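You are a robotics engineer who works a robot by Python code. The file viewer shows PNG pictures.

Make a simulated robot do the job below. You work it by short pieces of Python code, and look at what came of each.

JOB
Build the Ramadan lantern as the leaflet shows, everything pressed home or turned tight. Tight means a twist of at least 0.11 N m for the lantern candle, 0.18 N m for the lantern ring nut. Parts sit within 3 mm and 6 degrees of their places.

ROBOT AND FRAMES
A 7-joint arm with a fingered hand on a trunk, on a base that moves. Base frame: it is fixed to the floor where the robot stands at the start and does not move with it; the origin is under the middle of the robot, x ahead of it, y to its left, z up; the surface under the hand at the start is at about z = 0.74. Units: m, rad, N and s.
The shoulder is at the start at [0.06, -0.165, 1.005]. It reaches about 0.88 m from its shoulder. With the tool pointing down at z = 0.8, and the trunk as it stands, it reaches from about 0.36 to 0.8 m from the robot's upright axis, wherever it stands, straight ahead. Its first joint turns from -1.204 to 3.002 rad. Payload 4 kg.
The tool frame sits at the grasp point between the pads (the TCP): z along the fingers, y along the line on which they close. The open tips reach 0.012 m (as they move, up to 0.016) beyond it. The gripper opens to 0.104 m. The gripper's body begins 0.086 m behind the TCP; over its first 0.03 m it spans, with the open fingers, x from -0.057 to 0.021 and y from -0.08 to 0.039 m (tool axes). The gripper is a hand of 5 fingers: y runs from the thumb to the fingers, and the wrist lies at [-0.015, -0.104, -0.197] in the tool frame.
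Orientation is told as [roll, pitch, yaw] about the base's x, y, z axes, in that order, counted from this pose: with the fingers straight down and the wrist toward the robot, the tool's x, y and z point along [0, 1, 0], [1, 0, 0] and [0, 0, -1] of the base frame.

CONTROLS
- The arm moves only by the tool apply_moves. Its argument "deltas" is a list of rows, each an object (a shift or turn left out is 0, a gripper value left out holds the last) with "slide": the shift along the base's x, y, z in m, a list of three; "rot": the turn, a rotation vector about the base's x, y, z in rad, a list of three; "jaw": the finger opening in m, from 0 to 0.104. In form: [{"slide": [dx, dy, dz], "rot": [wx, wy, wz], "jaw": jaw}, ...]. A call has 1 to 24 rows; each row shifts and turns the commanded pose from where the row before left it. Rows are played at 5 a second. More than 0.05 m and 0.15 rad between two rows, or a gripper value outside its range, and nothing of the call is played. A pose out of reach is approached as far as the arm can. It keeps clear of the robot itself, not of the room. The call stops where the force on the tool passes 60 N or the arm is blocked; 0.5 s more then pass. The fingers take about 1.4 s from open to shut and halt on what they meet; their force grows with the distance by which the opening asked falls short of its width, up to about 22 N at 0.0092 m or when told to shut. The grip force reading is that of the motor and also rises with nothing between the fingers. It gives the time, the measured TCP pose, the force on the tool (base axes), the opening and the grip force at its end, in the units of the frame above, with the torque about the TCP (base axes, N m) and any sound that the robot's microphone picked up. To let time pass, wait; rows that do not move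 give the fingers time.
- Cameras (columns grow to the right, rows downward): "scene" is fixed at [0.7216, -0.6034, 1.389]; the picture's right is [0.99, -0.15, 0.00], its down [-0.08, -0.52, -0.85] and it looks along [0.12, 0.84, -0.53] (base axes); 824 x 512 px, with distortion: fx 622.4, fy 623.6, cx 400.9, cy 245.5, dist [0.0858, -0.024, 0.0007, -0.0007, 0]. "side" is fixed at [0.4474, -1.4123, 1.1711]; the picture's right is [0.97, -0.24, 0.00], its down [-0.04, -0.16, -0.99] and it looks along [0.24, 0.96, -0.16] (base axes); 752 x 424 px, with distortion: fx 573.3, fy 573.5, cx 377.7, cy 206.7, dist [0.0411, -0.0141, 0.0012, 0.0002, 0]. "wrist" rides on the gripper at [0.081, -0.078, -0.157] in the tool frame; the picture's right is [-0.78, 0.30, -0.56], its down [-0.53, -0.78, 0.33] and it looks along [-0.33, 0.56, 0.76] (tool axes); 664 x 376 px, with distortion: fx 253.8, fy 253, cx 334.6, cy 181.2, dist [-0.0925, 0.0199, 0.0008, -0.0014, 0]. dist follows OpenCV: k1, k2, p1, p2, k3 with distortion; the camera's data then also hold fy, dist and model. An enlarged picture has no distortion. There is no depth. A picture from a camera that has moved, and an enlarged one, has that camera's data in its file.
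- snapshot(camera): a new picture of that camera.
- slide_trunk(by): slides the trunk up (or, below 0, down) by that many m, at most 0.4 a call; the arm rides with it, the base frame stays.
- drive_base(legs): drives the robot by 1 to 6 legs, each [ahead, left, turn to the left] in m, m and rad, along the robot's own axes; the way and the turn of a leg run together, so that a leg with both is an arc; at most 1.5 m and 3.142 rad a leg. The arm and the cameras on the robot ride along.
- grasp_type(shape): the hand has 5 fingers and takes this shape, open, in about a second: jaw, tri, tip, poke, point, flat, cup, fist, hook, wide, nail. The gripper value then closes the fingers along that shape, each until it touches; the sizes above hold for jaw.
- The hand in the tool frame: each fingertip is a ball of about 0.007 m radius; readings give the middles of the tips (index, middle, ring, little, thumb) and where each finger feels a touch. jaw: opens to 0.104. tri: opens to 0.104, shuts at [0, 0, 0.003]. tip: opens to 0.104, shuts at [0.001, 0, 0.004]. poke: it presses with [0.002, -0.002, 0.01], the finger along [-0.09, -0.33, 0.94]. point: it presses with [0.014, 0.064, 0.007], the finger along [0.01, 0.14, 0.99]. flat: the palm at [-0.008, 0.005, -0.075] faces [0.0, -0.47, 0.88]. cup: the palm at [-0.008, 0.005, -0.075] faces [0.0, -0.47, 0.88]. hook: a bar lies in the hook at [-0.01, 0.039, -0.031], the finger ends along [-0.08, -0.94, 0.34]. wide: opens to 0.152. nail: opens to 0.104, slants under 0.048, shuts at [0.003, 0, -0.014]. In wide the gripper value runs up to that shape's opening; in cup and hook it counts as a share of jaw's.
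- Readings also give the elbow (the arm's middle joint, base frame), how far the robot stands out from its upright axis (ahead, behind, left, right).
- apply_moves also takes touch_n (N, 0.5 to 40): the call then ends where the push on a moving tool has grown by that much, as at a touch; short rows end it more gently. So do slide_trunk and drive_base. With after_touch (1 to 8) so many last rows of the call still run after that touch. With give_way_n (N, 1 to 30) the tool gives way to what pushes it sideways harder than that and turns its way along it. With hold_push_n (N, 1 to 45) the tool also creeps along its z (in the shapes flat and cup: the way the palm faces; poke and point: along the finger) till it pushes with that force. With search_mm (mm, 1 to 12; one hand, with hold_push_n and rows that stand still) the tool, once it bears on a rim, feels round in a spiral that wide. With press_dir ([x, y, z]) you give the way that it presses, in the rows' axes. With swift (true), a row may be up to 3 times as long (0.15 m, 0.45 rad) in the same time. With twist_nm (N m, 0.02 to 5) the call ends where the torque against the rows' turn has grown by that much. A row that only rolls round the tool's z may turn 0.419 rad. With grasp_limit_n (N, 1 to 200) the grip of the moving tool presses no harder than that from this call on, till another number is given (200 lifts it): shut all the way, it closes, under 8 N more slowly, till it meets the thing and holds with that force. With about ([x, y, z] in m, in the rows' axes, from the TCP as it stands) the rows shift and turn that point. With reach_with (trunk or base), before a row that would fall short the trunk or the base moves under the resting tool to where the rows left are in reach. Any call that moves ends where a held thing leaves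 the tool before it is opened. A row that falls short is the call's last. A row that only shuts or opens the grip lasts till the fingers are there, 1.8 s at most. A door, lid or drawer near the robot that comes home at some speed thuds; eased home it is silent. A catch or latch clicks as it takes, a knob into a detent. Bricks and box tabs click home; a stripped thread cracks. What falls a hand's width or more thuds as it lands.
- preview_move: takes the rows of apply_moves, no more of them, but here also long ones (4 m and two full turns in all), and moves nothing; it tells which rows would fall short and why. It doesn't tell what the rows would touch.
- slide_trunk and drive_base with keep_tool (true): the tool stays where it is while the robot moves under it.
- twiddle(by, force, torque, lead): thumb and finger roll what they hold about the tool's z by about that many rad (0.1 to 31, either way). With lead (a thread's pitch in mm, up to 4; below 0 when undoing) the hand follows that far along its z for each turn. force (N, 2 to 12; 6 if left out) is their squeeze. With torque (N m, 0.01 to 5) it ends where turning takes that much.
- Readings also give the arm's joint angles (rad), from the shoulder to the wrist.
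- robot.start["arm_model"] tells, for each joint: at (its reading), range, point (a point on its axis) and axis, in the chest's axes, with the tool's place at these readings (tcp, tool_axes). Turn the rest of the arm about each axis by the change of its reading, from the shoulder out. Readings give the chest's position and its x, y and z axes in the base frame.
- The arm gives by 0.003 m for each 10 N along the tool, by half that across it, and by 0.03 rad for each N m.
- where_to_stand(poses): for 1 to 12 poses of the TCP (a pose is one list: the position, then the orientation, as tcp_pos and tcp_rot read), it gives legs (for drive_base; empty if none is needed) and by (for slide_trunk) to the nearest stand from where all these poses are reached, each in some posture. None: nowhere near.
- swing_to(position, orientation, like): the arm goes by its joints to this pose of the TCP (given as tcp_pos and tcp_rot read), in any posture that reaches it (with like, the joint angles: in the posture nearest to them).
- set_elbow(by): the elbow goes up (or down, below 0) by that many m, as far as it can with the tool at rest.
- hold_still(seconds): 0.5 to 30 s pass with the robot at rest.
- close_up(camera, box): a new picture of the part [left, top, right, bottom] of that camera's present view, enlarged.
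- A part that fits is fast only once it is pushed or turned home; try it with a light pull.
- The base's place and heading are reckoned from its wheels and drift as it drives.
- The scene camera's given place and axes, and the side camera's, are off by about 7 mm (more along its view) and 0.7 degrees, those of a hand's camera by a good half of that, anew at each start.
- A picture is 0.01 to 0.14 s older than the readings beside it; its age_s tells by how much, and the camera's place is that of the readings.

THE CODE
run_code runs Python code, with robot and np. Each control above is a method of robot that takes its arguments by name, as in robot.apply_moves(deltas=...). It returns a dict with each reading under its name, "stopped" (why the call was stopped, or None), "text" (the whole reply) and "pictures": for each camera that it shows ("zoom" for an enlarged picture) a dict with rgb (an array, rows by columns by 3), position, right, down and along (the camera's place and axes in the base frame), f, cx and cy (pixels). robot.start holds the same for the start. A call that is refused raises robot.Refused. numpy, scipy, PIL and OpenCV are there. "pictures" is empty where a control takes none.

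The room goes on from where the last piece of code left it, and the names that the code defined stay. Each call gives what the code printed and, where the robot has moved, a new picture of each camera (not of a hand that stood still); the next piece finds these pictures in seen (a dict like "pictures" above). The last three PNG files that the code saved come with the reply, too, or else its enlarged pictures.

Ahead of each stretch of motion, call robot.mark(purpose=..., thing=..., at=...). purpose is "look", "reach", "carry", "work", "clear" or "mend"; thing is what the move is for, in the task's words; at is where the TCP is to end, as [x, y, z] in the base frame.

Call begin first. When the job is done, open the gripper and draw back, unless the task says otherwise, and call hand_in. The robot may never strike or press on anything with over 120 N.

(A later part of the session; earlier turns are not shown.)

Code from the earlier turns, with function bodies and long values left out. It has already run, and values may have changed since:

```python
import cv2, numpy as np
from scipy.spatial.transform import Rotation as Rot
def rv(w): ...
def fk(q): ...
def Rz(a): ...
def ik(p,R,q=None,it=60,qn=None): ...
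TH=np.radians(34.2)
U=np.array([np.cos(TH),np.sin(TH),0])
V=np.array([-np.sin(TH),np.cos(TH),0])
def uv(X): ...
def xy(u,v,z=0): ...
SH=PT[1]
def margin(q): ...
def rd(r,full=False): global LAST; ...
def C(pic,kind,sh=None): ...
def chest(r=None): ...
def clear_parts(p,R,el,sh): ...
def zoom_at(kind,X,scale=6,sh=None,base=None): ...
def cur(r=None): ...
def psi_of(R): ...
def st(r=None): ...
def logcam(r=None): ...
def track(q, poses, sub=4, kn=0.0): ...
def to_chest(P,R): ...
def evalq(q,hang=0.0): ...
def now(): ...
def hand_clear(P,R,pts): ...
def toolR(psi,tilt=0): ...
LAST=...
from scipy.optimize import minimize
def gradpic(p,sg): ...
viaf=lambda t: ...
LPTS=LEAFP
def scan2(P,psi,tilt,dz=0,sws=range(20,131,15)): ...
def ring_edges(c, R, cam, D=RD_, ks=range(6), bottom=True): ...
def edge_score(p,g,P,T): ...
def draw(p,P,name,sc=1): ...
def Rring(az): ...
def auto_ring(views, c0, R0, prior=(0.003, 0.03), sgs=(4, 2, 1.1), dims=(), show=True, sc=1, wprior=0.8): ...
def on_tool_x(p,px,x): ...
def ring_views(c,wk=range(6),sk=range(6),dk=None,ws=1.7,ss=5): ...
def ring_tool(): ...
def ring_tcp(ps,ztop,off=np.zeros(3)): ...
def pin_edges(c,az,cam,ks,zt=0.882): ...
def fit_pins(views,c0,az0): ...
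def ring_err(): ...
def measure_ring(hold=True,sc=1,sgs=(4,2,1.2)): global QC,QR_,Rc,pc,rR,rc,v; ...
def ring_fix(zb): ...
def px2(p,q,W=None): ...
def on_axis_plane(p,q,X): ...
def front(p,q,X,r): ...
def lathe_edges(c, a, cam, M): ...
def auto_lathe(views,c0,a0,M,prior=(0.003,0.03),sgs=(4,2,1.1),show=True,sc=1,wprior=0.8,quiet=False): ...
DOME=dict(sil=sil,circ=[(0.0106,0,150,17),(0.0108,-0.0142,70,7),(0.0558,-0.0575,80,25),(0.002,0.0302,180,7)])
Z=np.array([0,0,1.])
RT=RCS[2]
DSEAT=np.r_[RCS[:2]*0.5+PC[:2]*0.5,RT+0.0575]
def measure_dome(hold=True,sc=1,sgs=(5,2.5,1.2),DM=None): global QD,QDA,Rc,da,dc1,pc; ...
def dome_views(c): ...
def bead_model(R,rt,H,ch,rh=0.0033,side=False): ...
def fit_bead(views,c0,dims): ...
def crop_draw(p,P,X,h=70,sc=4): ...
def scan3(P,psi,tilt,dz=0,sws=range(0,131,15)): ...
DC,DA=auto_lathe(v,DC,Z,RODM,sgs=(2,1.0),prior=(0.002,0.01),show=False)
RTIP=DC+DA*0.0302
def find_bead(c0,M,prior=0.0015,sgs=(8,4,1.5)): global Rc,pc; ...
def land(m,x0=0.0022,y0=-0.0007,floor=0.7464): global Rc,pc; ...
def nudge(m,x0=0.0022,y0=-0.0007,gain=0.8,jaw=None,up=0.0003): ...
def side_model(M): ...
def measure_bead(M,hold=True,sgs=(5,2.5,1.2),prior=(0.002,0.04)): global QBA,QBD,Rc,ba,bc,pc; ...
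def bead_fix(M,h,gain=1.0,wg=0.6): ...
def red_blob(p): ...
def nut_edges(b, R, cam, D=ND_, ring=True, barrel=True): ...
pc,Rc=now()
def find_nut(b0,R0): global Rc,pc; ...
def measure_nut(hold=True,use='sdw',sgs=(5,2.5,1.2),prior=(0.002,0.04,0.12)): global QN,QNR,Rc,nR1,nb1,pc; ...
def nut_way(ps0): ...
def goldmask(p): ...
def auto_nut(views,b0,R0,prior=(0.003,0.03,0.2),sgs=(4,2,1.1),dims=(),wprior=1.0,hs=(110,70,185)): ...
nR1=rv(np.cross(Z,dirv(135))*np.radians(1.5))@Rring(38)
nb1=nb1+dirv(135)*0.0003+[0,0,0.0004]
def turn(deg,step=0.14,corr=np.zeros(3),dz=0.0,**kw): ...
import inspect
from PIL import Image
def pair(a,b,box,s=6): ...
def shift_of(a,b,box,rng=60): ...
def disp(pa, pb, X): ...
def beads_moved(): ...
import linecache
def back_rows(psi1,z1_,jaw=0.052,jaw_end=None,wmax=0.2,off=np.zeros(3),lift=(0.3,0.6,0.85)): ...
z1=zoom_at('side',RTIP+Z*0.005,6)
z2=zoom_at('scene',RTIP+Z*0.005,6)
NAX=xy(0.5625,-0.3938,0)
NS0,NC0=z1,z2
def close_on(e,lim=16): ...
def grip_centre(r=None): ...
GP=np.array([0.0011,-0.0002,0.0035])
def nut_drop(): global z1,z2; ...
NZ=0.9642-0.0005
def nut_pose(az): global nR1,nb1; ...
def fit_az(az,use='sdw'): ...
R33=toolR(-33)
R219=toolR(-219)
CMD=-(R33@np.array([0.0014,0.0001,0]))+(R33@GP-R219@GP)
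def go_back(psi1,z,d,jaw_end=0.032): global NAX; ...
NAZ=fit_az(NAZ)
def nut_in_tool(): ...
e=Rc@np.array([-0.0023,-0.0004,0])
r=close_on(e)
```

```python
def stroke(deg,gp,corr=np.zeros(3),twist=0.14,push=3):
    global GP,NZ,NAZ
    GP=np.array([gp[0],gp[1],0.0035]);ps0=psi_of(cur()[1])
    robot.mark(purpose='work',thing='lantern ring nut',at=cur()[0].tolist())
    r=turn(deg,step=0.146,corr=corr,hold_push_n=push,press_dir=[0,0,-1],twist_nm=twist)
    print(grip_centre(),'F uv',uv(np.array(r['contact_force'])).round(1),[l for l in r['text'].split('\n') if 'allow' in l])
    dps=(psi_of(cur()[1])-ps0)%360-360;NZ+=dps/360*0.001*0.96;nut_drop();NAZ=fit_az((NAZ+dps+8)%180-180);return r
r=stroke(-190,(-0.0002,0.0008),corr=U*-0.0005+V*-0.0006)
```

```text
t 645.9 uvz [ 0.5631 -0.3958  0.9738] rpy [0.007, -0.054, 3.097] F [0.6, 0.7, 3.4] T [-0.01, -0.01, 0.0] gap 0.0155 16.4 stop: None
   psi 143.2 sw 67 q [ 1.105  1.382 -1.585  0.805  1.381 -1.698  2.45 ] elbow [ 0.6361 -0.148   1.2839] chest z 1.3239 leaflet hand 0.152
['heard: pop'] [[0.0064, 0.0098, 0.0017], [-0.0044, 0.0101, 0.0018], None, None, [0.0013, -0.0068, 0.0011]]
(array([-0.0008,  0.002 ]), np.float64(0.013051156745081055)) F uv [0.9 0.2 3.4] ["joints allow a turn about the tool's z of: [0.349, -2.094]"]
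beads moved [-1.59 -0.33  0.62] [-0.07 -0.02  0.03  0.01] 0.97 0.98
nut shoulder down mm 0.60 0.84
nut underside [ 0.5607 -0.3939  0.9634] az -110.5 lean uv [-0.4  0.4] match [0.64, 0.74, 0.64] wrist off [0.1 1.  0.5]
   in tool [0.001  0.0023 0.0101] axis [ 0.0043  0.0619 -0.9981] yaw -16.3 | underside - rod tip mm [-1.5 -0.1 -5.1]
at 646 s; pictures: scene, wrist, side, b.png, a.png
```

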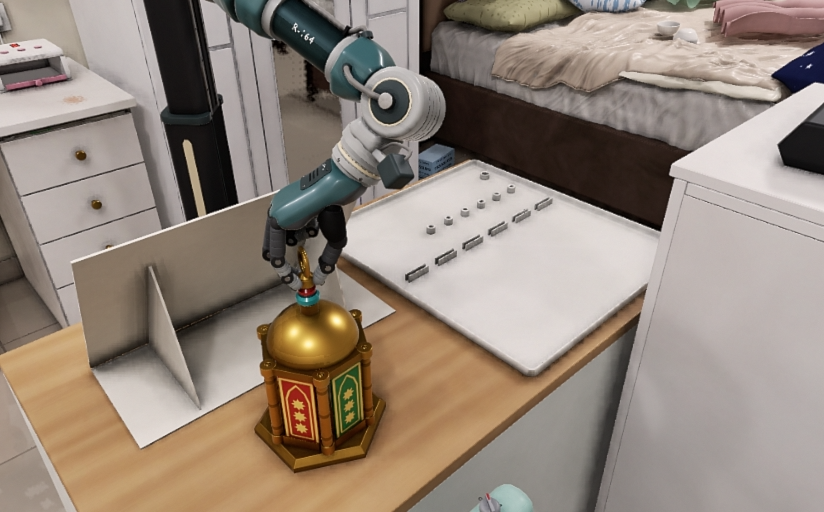

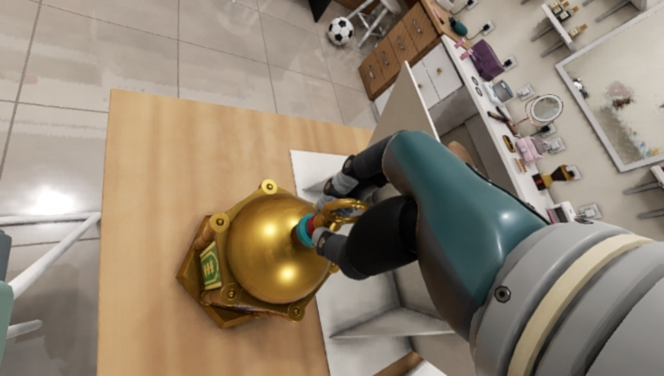

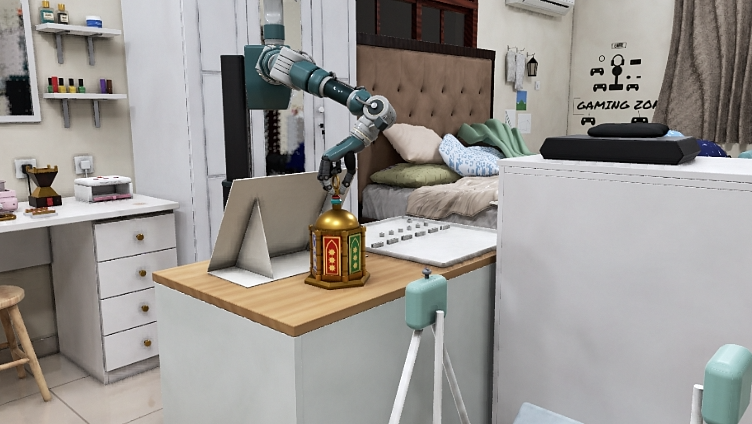

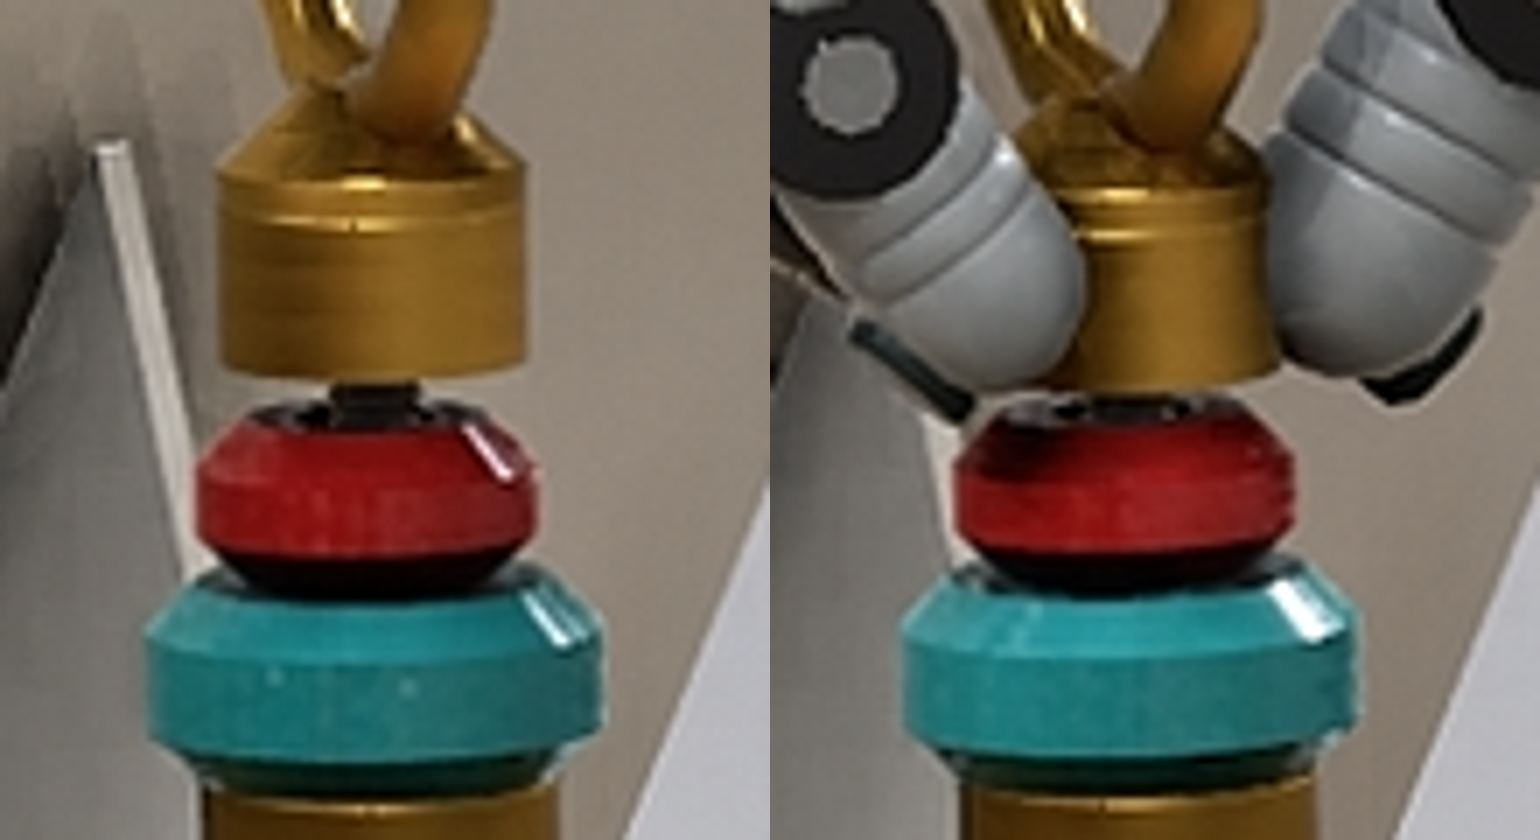

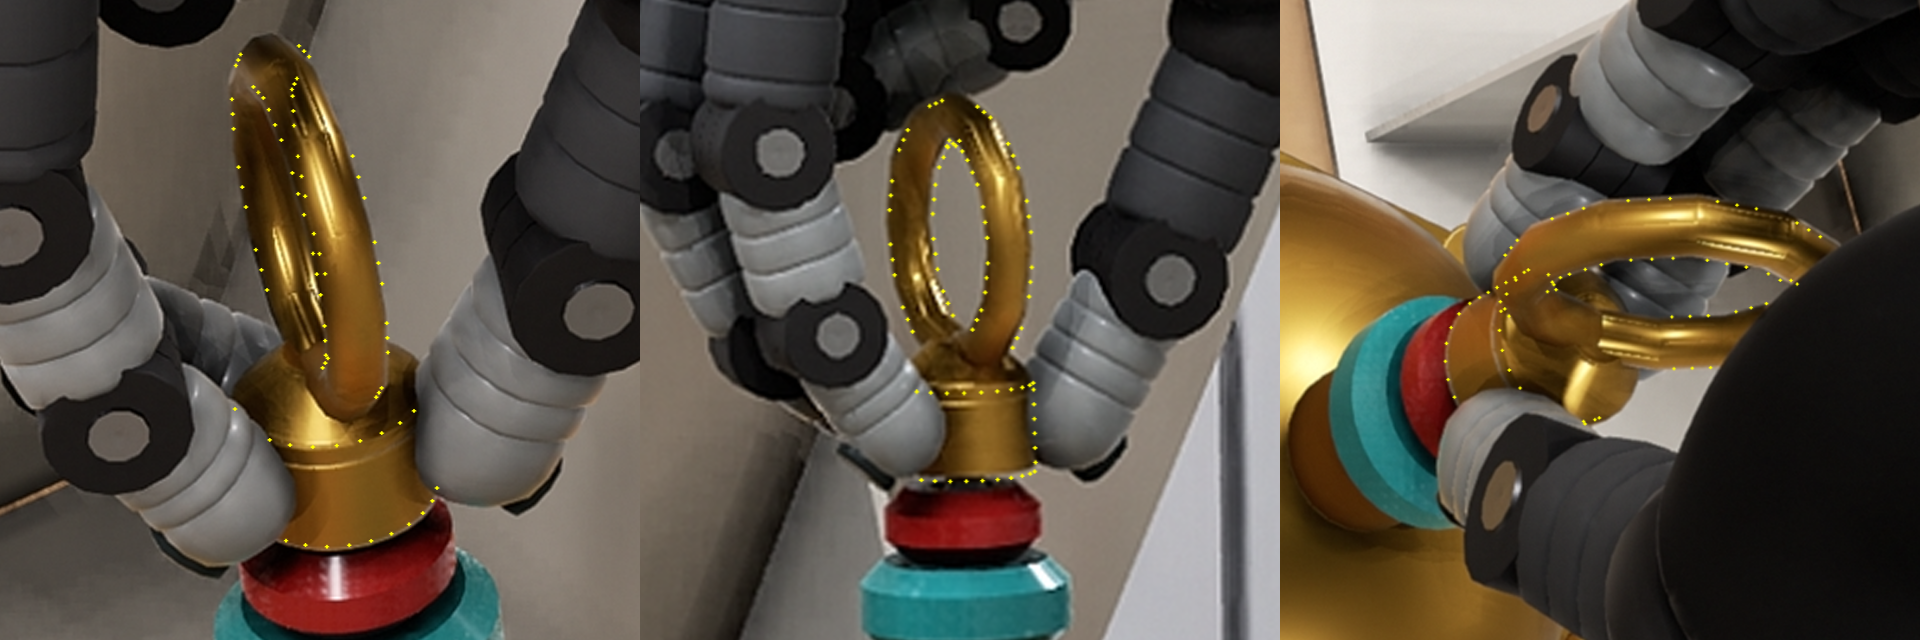

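```python
X=xy(0.562,-0.394,0.83)
a=zoom_at('side',X,4.5);b=zoom_at('scene',DC-Z*0.06,5)
Image.fromarray(a['rgb']).crop((180,0,580,424)).resize((1200,1272),Image.BICUBIC).save('b.png');Image.fromarray(b['rgb']).resize((1648,1024),Image.BICUBIC).save('c.png')
dc2,da2=auto_lathe(dome_views(DC),DC,np.array([0,0,1.]),DOME,sgs=(3,2,1.1),show=False)
print((uv(dc2-DC)*1e3).round(1),'lip off',(uv(dc2-da2*0.065-np.r_[DSEAT[:2],RT])*1e3).round(1))
print(LAST['text'])
```

```text
at [ 0.5634 -0.3934  0.9376] lean uv deg [0.4  0.11] match [0.54, 0.64, 0.55] wrist off [-0.2 -0.9 -0.2]
[ 1.   0.2 -0.7] lip off [ 1.3  0.5 -9.6]
time: 645.9
tcp_pos: [0.6882, -0.0108, 0.9738]
tcp_rot: [0.007, -0.054, 3.097]
contact_force: [0.6, 0.7, 3.4]
torque: [-0.01, -0.01, 0.0]
finger_gap: 0.0155
finger_force: 16.4
shape: tri
fingertips: [[0.0074, 0.0122, 0.0032], [-0.0084, 0.0126, 0.0037], [-0.0251, -0.0039, -0.066], [-0.0368, -0.0061, -0.0699], [0.0017, -0.0108, 0.0007]]
touch: [[0.0064, 0.0098, 0.0017], [-0.0044, 0.0101, 0.0018], -, -, [0.0013, -0.0068, 0.0011]]
joint angles: [1.105, 1.382, -1.585, 0.805, 1.381, -1.698, 2.45]
elbow: [0.6093, 0.2351, 1.2839]
joints allow a turn about the tool's z of: [0.349, -2.094]
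trunk travel left (down, up): [-0.82, 0.09]
robot x, y, heading: [0.5623, 0.7448, -0.174]
stands out: [0.427, 0.24, 0.24, 0.751]
chest position: [0.5647, 0.7395, 1.3239]
chest axes: [[0.985, -0.1723, -0.0015], [0.1723, 0.985, 0.0045], [0.0007, -0.0047, 1.0]]
heard: pop
at 646 s; pictures: b.png, c.png
```

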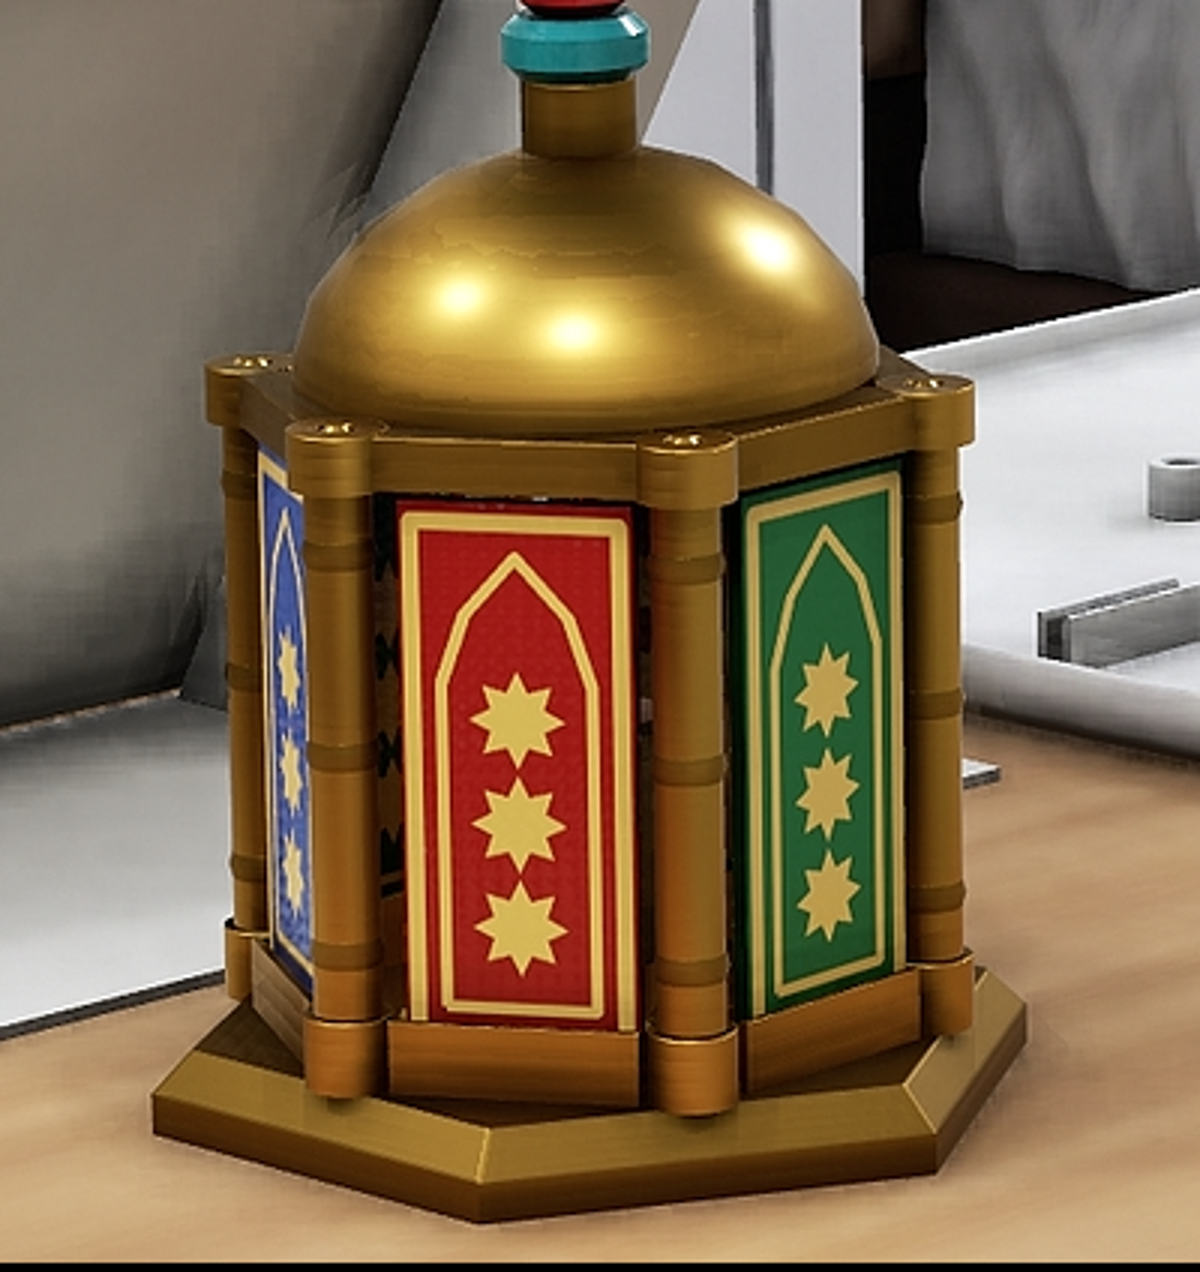

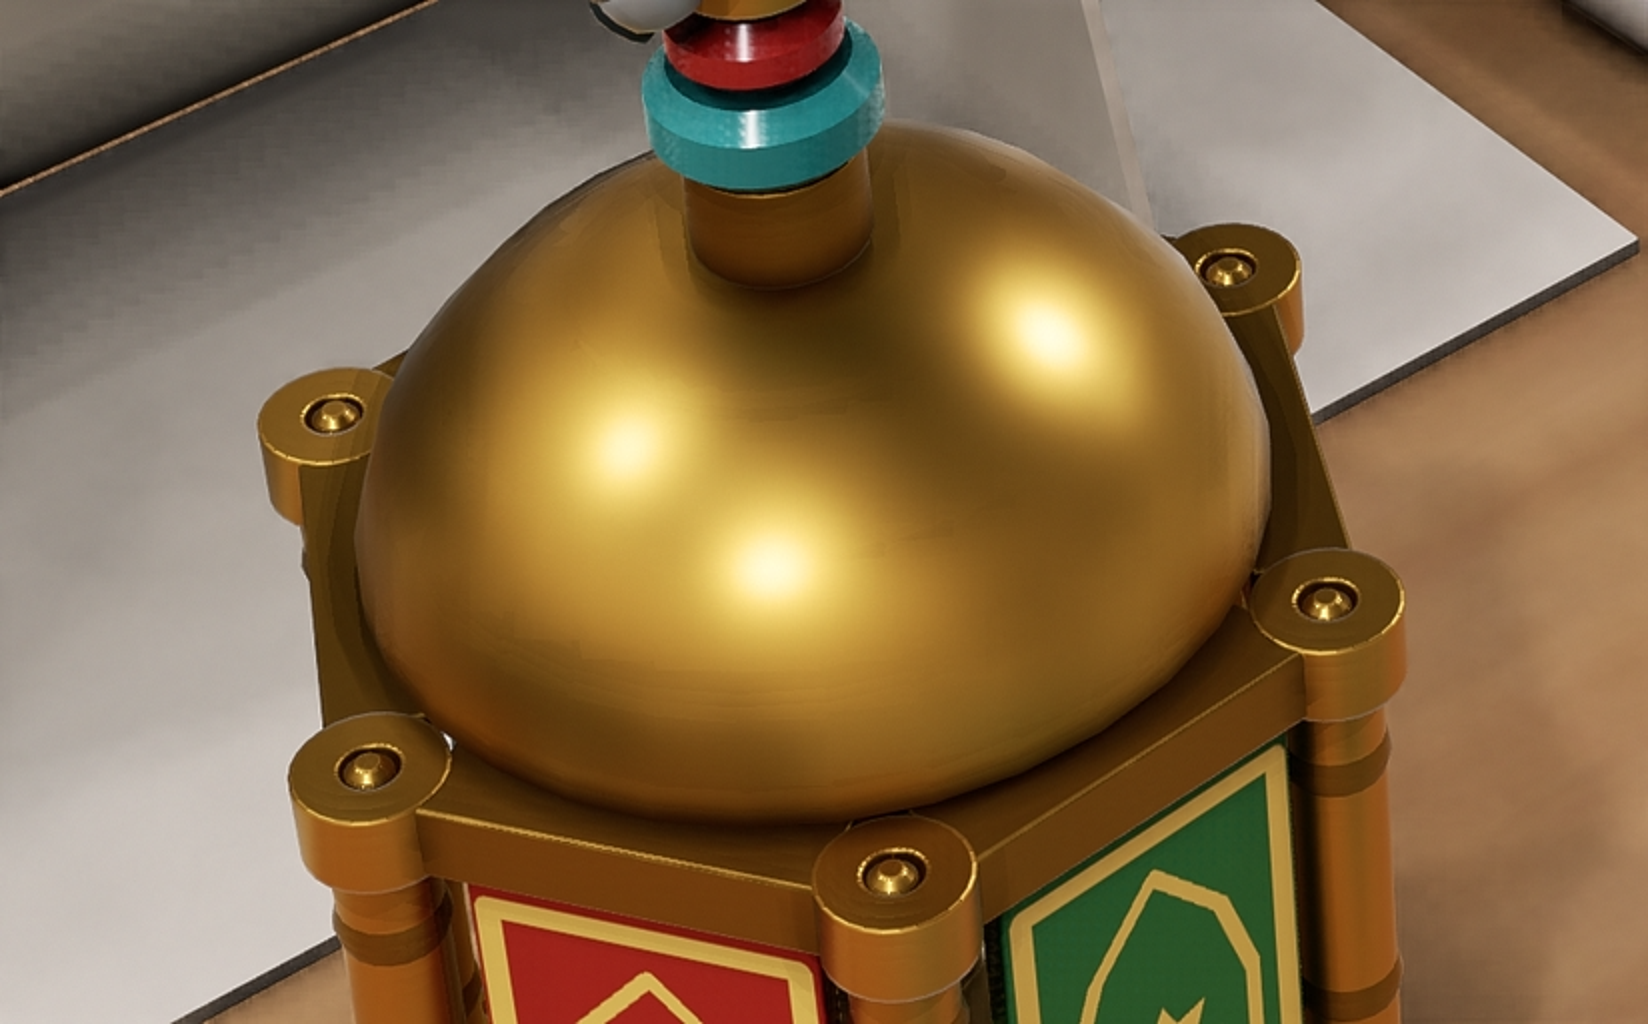

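```python
def regrip(psi1,z,d,lim=12):
    global NAX
    NAX=cur()[0]+d
    rows,poses=back_rows(psi1,z,jaw=0.044,jaw_end=0.026,wmax=0.21);rows.append({'jaw':0.0});assert len(rows)<=24
    robot.mark(purpose='reach',thing='lantern ring nut',at=poses[-1][0].tolist())
    r=rd(robot.apply_moves(deltas=rows,swift=True,grasp_limit_n=lim));st();print([l for l in r['text'].split('\n') if 'heard' in l or 'reach' in l or 'allow' in l],r.get('touch'));logcam()
    print(grip_centre(),'F uv',uv(np.array(r['contact_force'])).round(1));return r
d=-((toolR(-27)-toolR(-217))@GP+U*-0.0005+V*-0.0006);d[2]=0;print(uv(d)*1e3)
r=regrip(-27,0.978,d+U*-0.0003+V*-0.0005)
nut_drop();NAZ=fit_az(NAZ)
```

```text
[-0.9482  1.9748  0.    ]
t 652.8 uvz [ 0.5607 -0.3951  0.9759] rpy [0.004, -0.045, 0.127] F [-0.1, -0.1, 0.4] T [0.02, -0.01, 0.03] gap 0.007 10.4 stop: None
   psi -26.9 sw 20 q [-0.148  1.684 -1.084  0.778  0.375  1.101  1.15 ] elbow [ 0.5833 -0.1136  1.3419] chest z 1.3229 leaflet cam 0.101
["joints allow a turn about the tool's z of: [1.047, -0.175]"] [[0.008, 0.0072, 0.0032], [-0.0061, 0.0069, 0.003], None, None, [-0.0012, -0.0078, 0.0037]]
(array([ 0.0011, -0.    ]), np.float64(0.014069307067929594)) F uv [-0.1 -0.   0.4]
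beads moved [0.16 0.08 1.22] [ 0.13  0.05 -0.06 -0.02] 0.97 0.98
nut shoulder down mm -0.39 0.77
nut underside [ 0.5621 -0.394   0.964 ] az -102.7 lean uv [0.1 0. ] match [0.66, 0.75, 0.65] wrist off [1.1 0.4 0.1]
   in tool [0.0002 0.0001 0.0115] axis [ 0.0042  0.0444 -0.999 ] yaw 165.7 | underside - rod tip mm [-0.1 -0.2 -4.5]
at 653 s; pictures: scene, wrist, side, b.png, a.png
```

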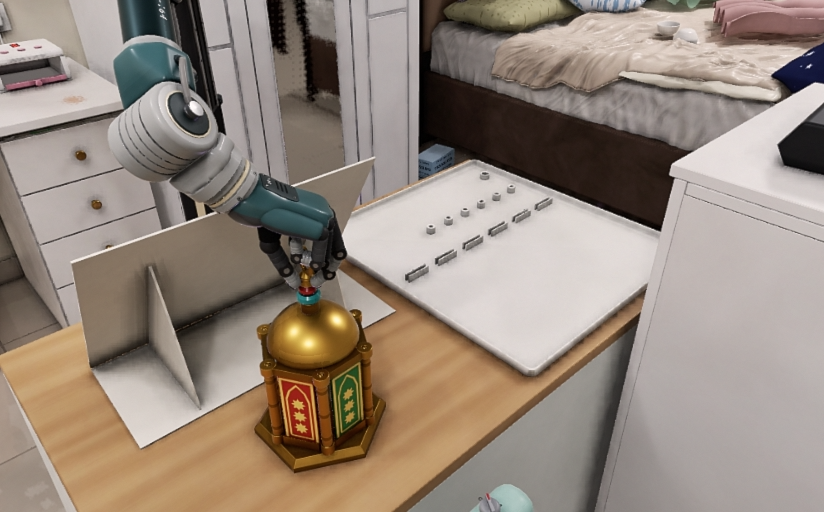

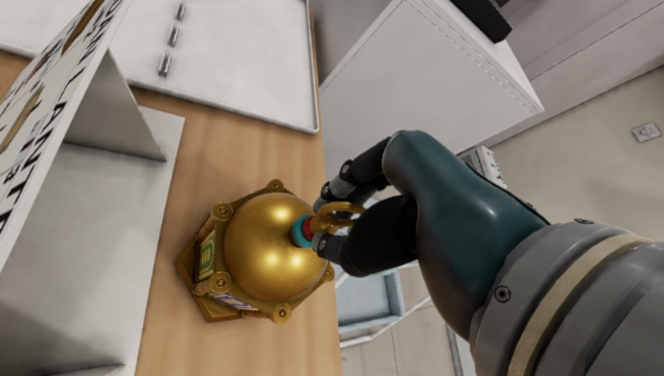

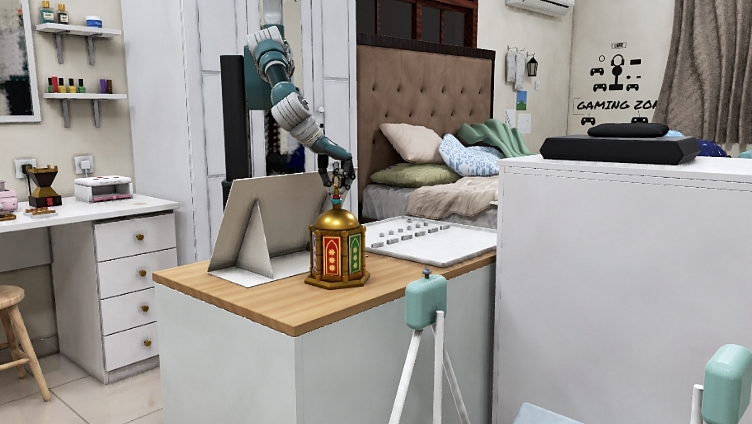

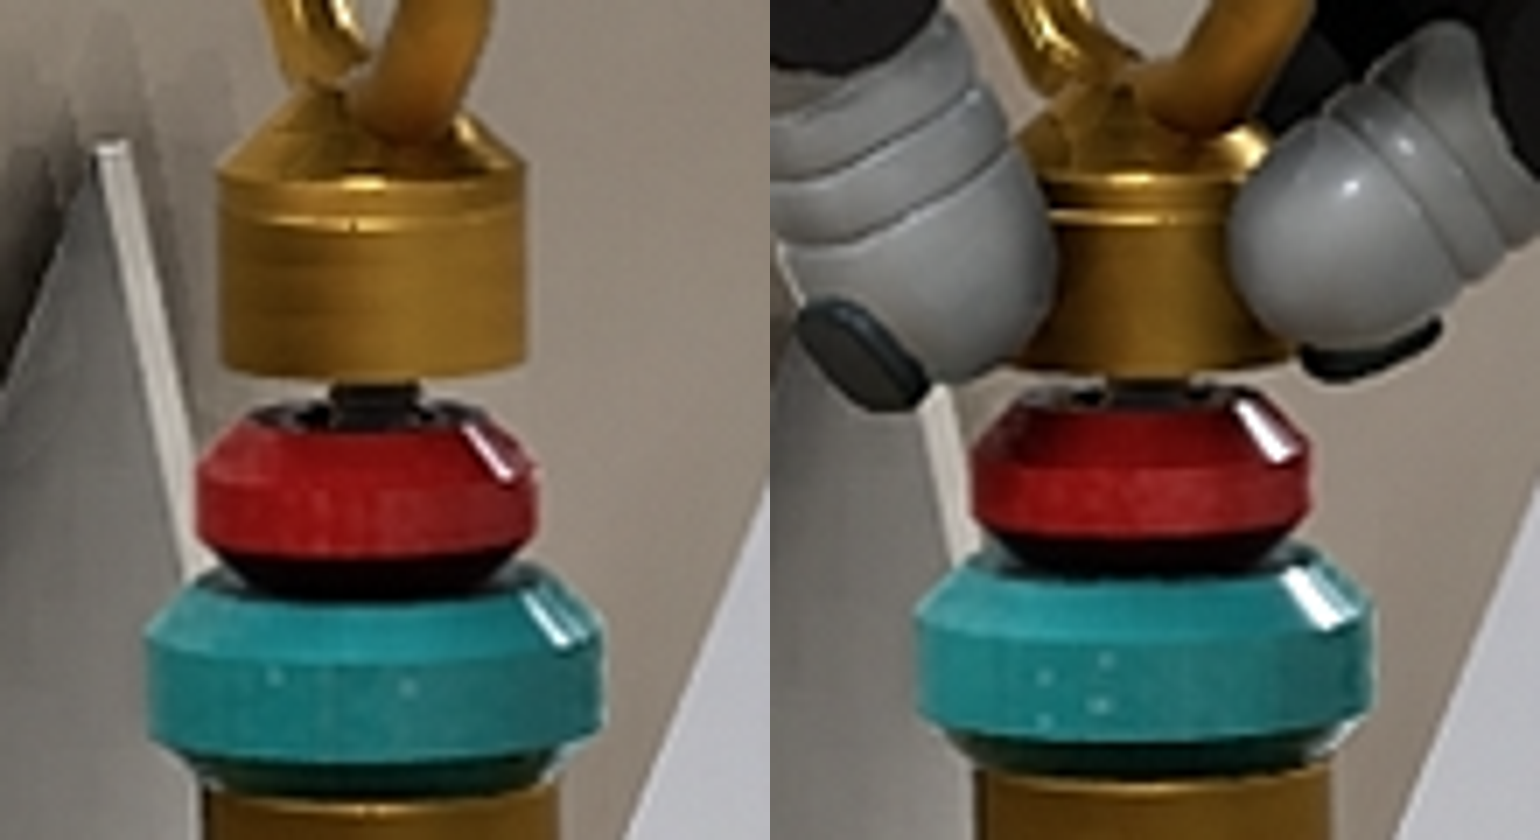

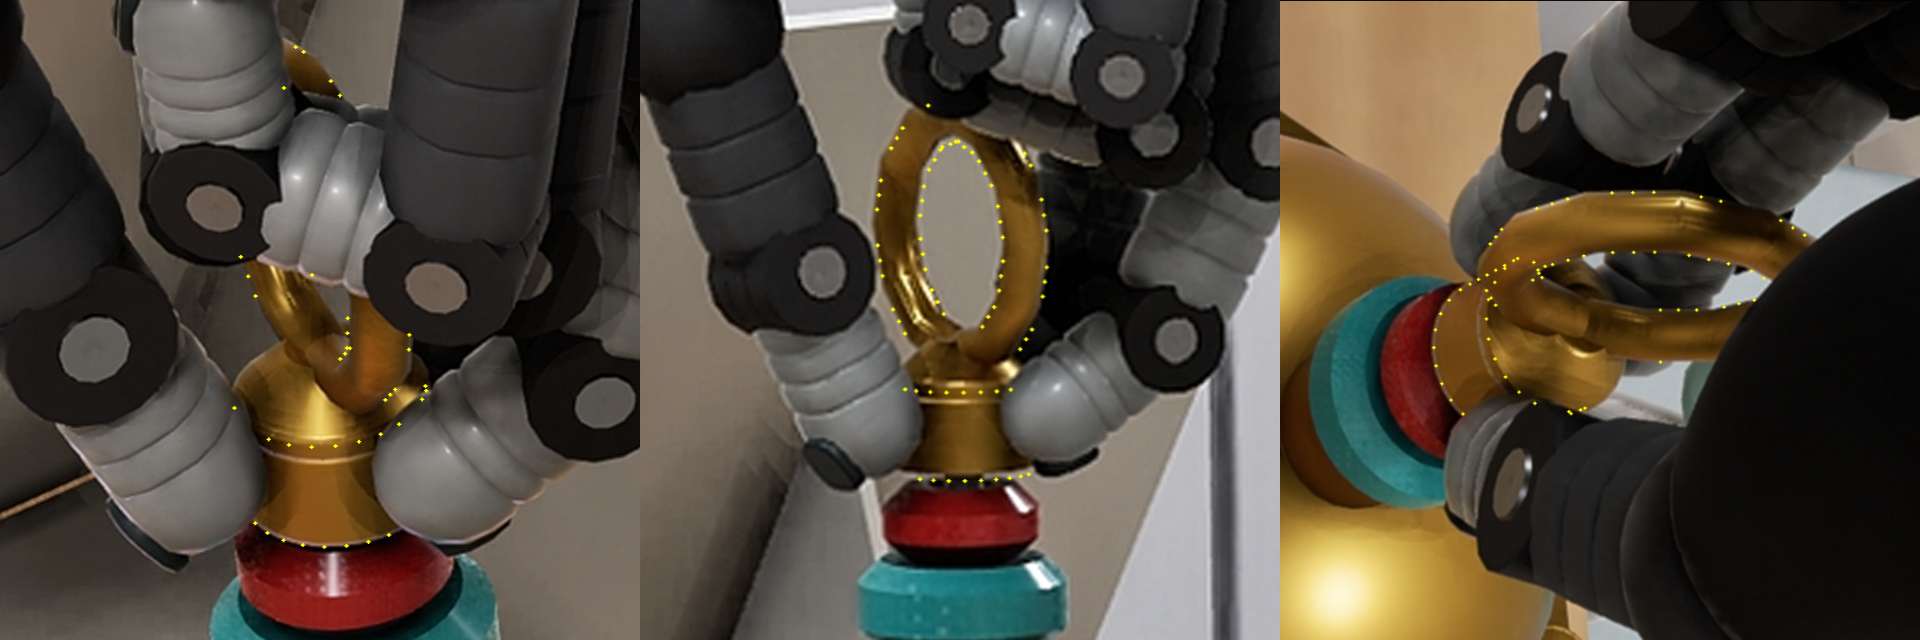

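```python
def turn_rows(deg,gp=(0,0),step=0.146,corr=np.zeros(3),dz=0):
    p,R=cur();n=max(2,int(np.ceil(abs(np.radians(deg))/step+0.8)));w=np.ones(n);w[0]=0.6;w[-1]=0.6;w/=w.sum();o=R@np.array([gp[0],gp[1],0.0035]);rows=[]
    for a in w:
        q=rv(Z*np.radians(deg)*a);rows.append({'slide':(o-q@o+corr*a+Z*dz*a).tolist(),'rot':(Z*np.radians(deg)*a).tolist()});o=q@o
    return rows
pv=robot.preview_move(deltas=turn_rows(-192));print(pv['text'])
Cp,Cr=chest();p,R=cur();rng=np.arange(-27,-222,-8.)
Q=track(np.array(LAST['joint angles']),[to_chest(p,toolR(a)) for a in rng])
for a,q in zip(rng,Q):
    e=evalq(q);cl=min(min(clear_parts(e[0],e[1],e[2],Cp+Cr@SH).values()),hand_clear(e[0],e[1],LPTS))
    print(a,q.round(2),'marg %.2f'%margin(q),'clear %.3f'%cl,'err %.4f'%np.linalg.norm(e[0]-p),'sw %.0f'%e[5])
```

```text
every row is in reach
fingertips at the last pose, as now bent (base frame): [[0.674, -0.018, 0.97], [0.678, -0.001, 0.972], [0.699, 0.014, 1.038], [0.701, 0.024, 1.043], [0.701, -0.011, 0.971]]
-27.0 [-0.14  1.67 -1.07  0.75  0.36  1.11  1.16] marg 0.72 clear 0.100 err 0.0000 sw 21
-35.0 [-0.14  1.73 -1.16  0.89  0.52  0.98  1.16] marg 0.83 clear 0.098 err 0.0000 sw 16
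-43.0 [-0.12  1.79 -1.22  1.01  0.65  0.86  1.17] marg 0.78 clear 0.097 err 0.0000 sw 13
-51.0 [-0.1   1.83 -1.26  1.11  0.76  0.73  1.18] marg 0.73 clear 0.096 err 0.0000 sw 12
-59.0 [-0.06  1.87 -1.29  1.2   0.86  0.61  1.18] marg 0.70 clear 0.092 err 0.0000 sw 13
-67.0 [-0.02  1.89 -1.31  1.29  0.96  0.48  1.17] marg 0.67 clear 0.089 err 0.0000 sw 14
-75.0 [ 0.05  1.91 -1.33  1.36  1.08  0.34  1.14] marg 0.65 clear 0.088 err 0.0000 sw 17
-83.0 [ 0.19  1.92 -1.38  1.42  1.24  0.17  1.03] marg 0.65 clear 0.088 err 0.0000 sw 22
-91.0 [ 0.83  1.92 -1.7   1.47  1.18 -0.16  0.95] marg 0.65 clear 0.090 err 0.0000 sw 43
-99.0 [ 1.02  1.93 -1.78  1.51  0.95 -0.34  1.21] marg 0.64 clear 0.087 err 0.0000 sw 50
-107.0 [ 1.09  1.92 -1.8   1.54  0.86 -0.48  1.38] marg 0.64 clear 0.082 err 0.0000 sw 54
-115.0 [ 1.12  1.9  -1.8   1.56  0.82 -0.62  1.51] marg 0.66 clear 0.079 err 0.0000 sw 56
-123.0 [ 1.14  1.88 -1.79  1.57  0.81 -0.75  1.63] marg 0.68 clear 0.078 err 0.0000 sw 57
-131.0 [ 1.15  1.85 -1.78  1.56  0.83 -0.87  1.73] marg 0.72 clear 0.078 err 0.0000 sw 59
-139.0 [ 1.16  1.82 -1.77  1.54  0.86 -0.99  1.82] marg 0.75 clear 0.079 err 0.0000 sw 60
-147.0 [ 1.17  1.78 -1.76  1.51  0.9  -1.09  1.9 ] marg 0.79 clear 0.082 err 0.0000 sw 61
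-155.0 [ 1.18  1.74 -1.75  1.47  0.94 -1.19  1.98] marg 0.82 clear 0.086 err 0.0000 sw 62
-163.0 [ 1.19  1.69 -1.74  1.41  0.99 -1.28  2.05] marg 0.73 clear 0.092 err 0.0000 sw 63
-171.0 [ 1.2   1.65 -1.74  1.35  1.05 -1.36  2.12] marg 0.65 clear 0.097 err 0.0000 sw 64
-179.0 [ 1.21  1.61 -1.73  1.27  1.11 -1.43  2.19] marg 0.57 clear 0.098 err 0.0000 sw 65
-187.0 [ 1.21  1.56 -1.73  1.19  1.17 -1.5   2.25] marg 0.51 clear 0.097 err 0.0000 sw 65
-195.0 [ 1.22  1.51 -1.72  1.1   1.23 -1.56  2.3 ] marg 0.45 clear 0.092 err 0.0000 sw 65
-203.0 [ 1.21  1.46 -1.72  0.99  1.3  -1.61  2.36] marg 0.40 clear 0.088 err 0.0000 sw 65
-211.0 [ 1.21  1.41 -1.72  0.87  1.37 -1.66  2.4 ] marg 0.35 clear 0.085 err 0.0000 sw 65
-219.0 [ 1.19  1.35 -1.71  0.73  1.44 -1.7   2.44] marg 0.30 clear 0.084 err 0.0000 sw 64
at 653 s; pictures: scene, wrist, side
```

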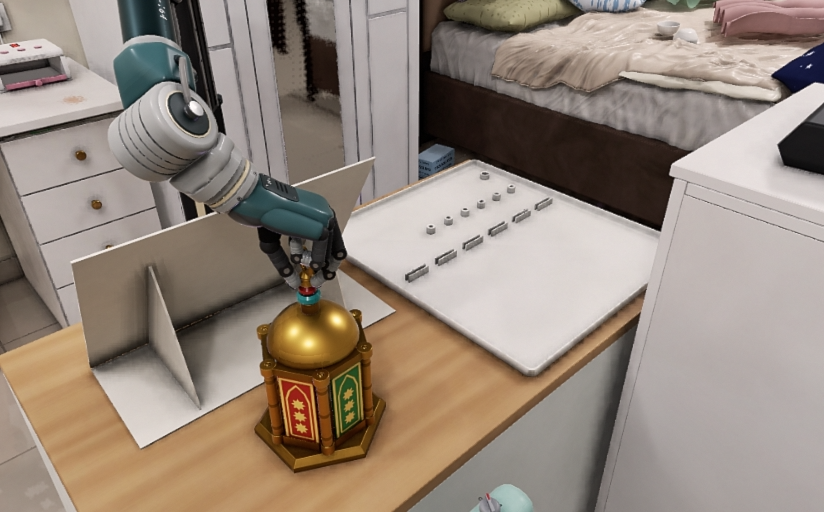

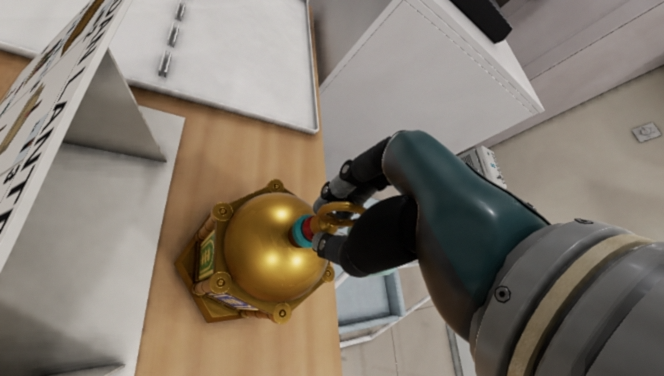

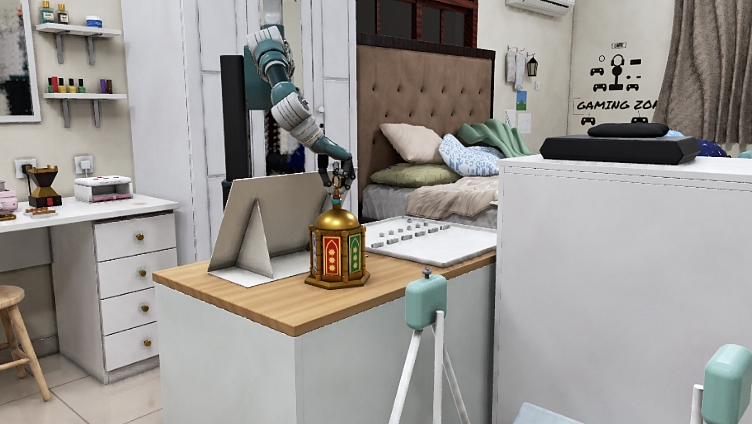

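```python
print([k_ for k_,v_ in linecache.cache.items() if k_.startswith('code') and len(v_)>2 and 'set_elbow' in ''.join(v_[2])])
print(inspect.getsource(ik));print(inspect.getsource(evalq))
q0=np.array(LAST['joint angles']);pt_,Rt_=fk(q0)[:2]
def jac(q):
    p0,R0=fk(q)[:2];J=np.zeros((6,7))
    for i in range(7):
        d=np.zeros(7);d[i]=1e-5;p1,R1=fk(q+d)[:2];J[:3,i]=(p1-p0)/1e-5;J[3:,i]=Rot.from_matrix(R1@R0.T).as_rotvec()/1e-5
    return J
q=q0.copy();e0_=evalq(q0)
for k in range(14):
    Q=track(q,[to_chest(p,toolR(a)) for a in rng]);dq=np.abs(np.diff(Q,axis=0));e=evalq(q)
    i=np.unravel_index(dq.argmax(),dq.shape)
    print(q.round(2),'sw %.1f'%e[5],'elbow dz %.4f'%(e[2][2]-e0_[2][2]),'max dq %.2f at psi %d joint %d'%(dq.max(),rng[i[0]],i[1]+1),'end',Q[-1].round(2))
    for _ in range(4):
        nv=np.linalg.svd(jac(q))[2][-1];nv*=np.sign(nv[0]);q,_e=ik(pt_,Rt_,q+nv*0.025,it=6)
```

```text
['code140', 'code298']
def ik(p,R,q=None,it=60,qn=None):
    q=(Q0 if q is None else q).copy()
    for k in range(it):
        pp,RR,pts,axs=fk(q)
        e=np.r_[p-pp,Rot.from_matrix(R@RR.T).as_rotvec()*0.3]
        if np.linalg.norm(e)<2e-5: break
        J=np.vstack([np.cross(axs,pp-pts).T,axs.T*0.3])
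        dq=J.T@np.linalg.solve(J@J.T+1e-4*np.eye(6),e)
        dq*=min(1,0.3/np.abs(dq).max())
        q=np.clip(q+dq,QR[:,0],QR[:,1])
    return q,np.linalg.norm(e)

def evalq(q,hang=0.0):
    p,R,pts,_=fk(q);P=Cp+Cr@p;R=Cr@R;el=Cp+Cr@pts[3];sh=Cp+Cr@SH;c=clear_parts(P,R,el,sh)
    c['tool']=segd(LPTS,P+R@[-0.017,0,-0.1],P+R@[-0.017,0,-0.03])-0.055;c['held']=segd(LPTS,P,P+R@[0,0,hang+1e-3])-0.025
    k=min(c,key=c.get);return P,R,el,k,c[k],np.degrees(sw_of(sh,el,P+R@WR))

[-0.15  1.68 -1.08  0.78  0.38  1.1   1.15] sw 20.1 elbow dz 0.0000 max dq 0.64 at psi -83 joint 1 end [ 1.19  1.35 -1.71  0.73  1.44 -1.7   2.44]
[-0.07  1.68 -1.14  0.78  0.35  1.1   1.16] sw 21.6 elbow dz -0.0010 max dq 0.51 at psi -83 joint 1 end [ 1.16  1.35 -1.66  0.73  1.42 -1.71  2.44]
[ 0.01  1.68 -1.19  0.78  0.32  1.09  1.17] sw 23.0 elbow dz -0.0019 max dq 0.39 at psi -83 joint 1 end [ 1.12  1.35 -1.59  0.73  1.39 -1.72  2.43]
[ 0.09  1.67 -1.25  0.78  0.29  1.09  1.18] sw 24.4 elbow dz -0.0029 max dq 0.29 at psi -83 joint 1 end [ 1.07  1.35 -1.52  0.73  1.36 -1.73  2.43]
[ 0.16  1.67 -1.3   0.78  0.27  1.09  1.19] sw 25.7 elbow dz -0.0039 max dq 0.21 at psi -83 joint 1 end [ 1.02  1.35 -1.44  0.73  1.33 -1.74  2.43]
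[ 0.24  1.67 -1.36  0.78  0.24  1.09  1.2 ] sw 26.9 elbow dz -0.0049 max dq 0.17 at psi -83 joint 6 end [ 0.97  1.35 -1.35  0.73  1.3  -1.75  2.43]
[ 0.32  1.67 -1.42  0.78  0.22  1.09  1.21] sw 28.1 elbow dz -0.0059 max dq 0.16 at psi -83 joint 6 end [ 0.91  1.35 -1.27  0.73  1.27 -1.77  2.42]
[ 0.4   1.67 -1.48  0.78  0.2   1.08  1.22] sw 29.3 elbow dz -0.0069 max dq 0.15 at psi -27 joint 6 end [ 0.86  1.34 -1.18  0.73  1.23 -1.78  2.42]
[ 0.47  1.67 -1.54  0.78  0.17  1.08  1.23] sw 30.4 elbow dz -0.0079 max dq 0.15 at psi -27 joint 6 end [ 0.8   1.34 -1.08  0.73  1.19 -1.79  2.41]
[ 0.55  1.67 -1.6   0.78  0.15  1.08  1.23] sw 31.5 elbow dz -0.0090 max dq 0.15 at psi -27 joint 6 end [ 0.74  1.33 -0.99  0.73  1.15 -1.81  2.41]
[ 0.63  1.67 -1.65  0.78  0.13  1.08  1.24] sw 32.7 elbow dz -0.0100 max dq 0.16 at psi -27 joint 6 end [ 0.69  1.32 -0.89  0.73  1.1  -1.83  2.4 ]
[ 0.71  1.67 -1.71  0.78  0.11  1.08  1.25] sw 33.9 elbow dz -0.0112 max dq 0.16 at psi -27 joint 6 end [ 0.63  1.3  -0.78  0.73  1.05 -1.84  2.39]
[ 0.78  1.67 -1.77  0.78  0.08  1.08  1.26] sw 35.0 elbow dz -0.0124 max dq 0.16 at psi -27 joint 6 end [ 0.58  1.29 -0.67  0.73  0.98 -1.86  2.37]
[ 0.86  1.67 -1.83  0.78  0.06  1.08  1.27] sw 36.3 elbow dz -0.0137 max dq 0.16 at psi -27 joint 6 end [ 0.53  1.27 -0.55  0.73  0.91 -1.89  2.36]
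at 653 s; pictures: none, as the robot has not moved
```

```python
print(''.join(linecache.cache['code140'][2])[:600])
robot.mark(purpose='work',thing='lantern ring nut',at=cur()[0].tolist())
r=rd(robot.set_elbow(by=-0.009));st();print(r['text'])
nut_drop();print(grip_centre())
```

```text
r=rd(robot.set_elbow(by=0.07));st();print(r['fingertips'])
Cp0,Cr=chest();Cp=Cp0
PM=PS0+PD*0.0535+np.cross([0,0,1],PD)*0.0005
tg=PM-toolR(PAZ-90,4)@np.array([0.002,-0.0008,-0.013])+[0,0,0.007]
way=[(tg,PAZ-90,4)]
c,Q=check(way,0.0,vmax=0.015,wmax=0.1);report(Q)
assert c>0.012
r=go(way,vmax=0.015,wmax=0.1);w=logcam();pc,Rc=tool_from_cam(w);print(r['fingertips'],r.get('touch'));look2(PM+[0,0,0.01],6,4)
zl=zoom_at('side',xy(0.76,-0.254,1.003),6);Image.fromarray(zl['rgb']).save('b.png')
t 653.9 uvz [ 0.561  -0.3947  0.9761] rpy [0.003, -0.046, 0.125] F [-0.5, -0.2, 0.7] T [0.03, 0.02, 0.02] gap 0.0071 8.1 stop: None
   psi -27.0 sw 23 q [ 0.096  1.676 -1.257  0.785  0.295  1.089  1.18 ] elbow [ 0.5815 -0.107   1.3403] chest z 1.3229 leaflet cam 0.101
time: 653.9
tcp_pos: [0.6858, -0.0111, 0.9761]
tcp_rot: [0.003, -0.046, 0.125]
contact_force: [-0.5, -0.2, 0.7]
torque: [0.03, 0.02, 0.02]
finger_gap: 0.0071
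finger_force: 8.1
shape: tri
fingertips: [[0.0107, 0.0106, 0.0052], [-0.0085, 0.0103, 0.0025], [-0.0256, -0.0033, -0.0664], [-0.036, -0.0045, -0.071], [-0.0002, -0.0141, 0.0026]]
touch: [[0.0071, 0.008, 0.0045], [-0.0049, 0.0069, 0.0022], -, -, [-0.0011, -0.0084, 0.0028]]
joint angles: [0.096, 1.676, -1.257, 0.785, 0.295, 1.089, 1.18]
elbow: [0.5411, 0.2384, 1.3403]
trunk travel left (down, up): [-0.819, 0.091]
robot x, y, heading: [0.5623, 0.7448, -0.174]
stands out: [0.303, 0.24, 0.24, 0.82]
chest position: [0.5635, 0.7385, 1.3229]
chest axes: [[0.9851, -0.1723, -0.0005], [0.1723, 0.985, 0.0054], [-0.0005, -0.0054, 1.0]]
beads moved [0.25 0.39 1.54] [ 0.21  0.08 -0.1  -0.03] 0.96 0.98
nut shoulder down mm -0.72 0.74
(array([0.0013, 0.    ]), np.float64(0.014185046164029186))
at 654 s; pictures: scene, wrist, side, b.png
```

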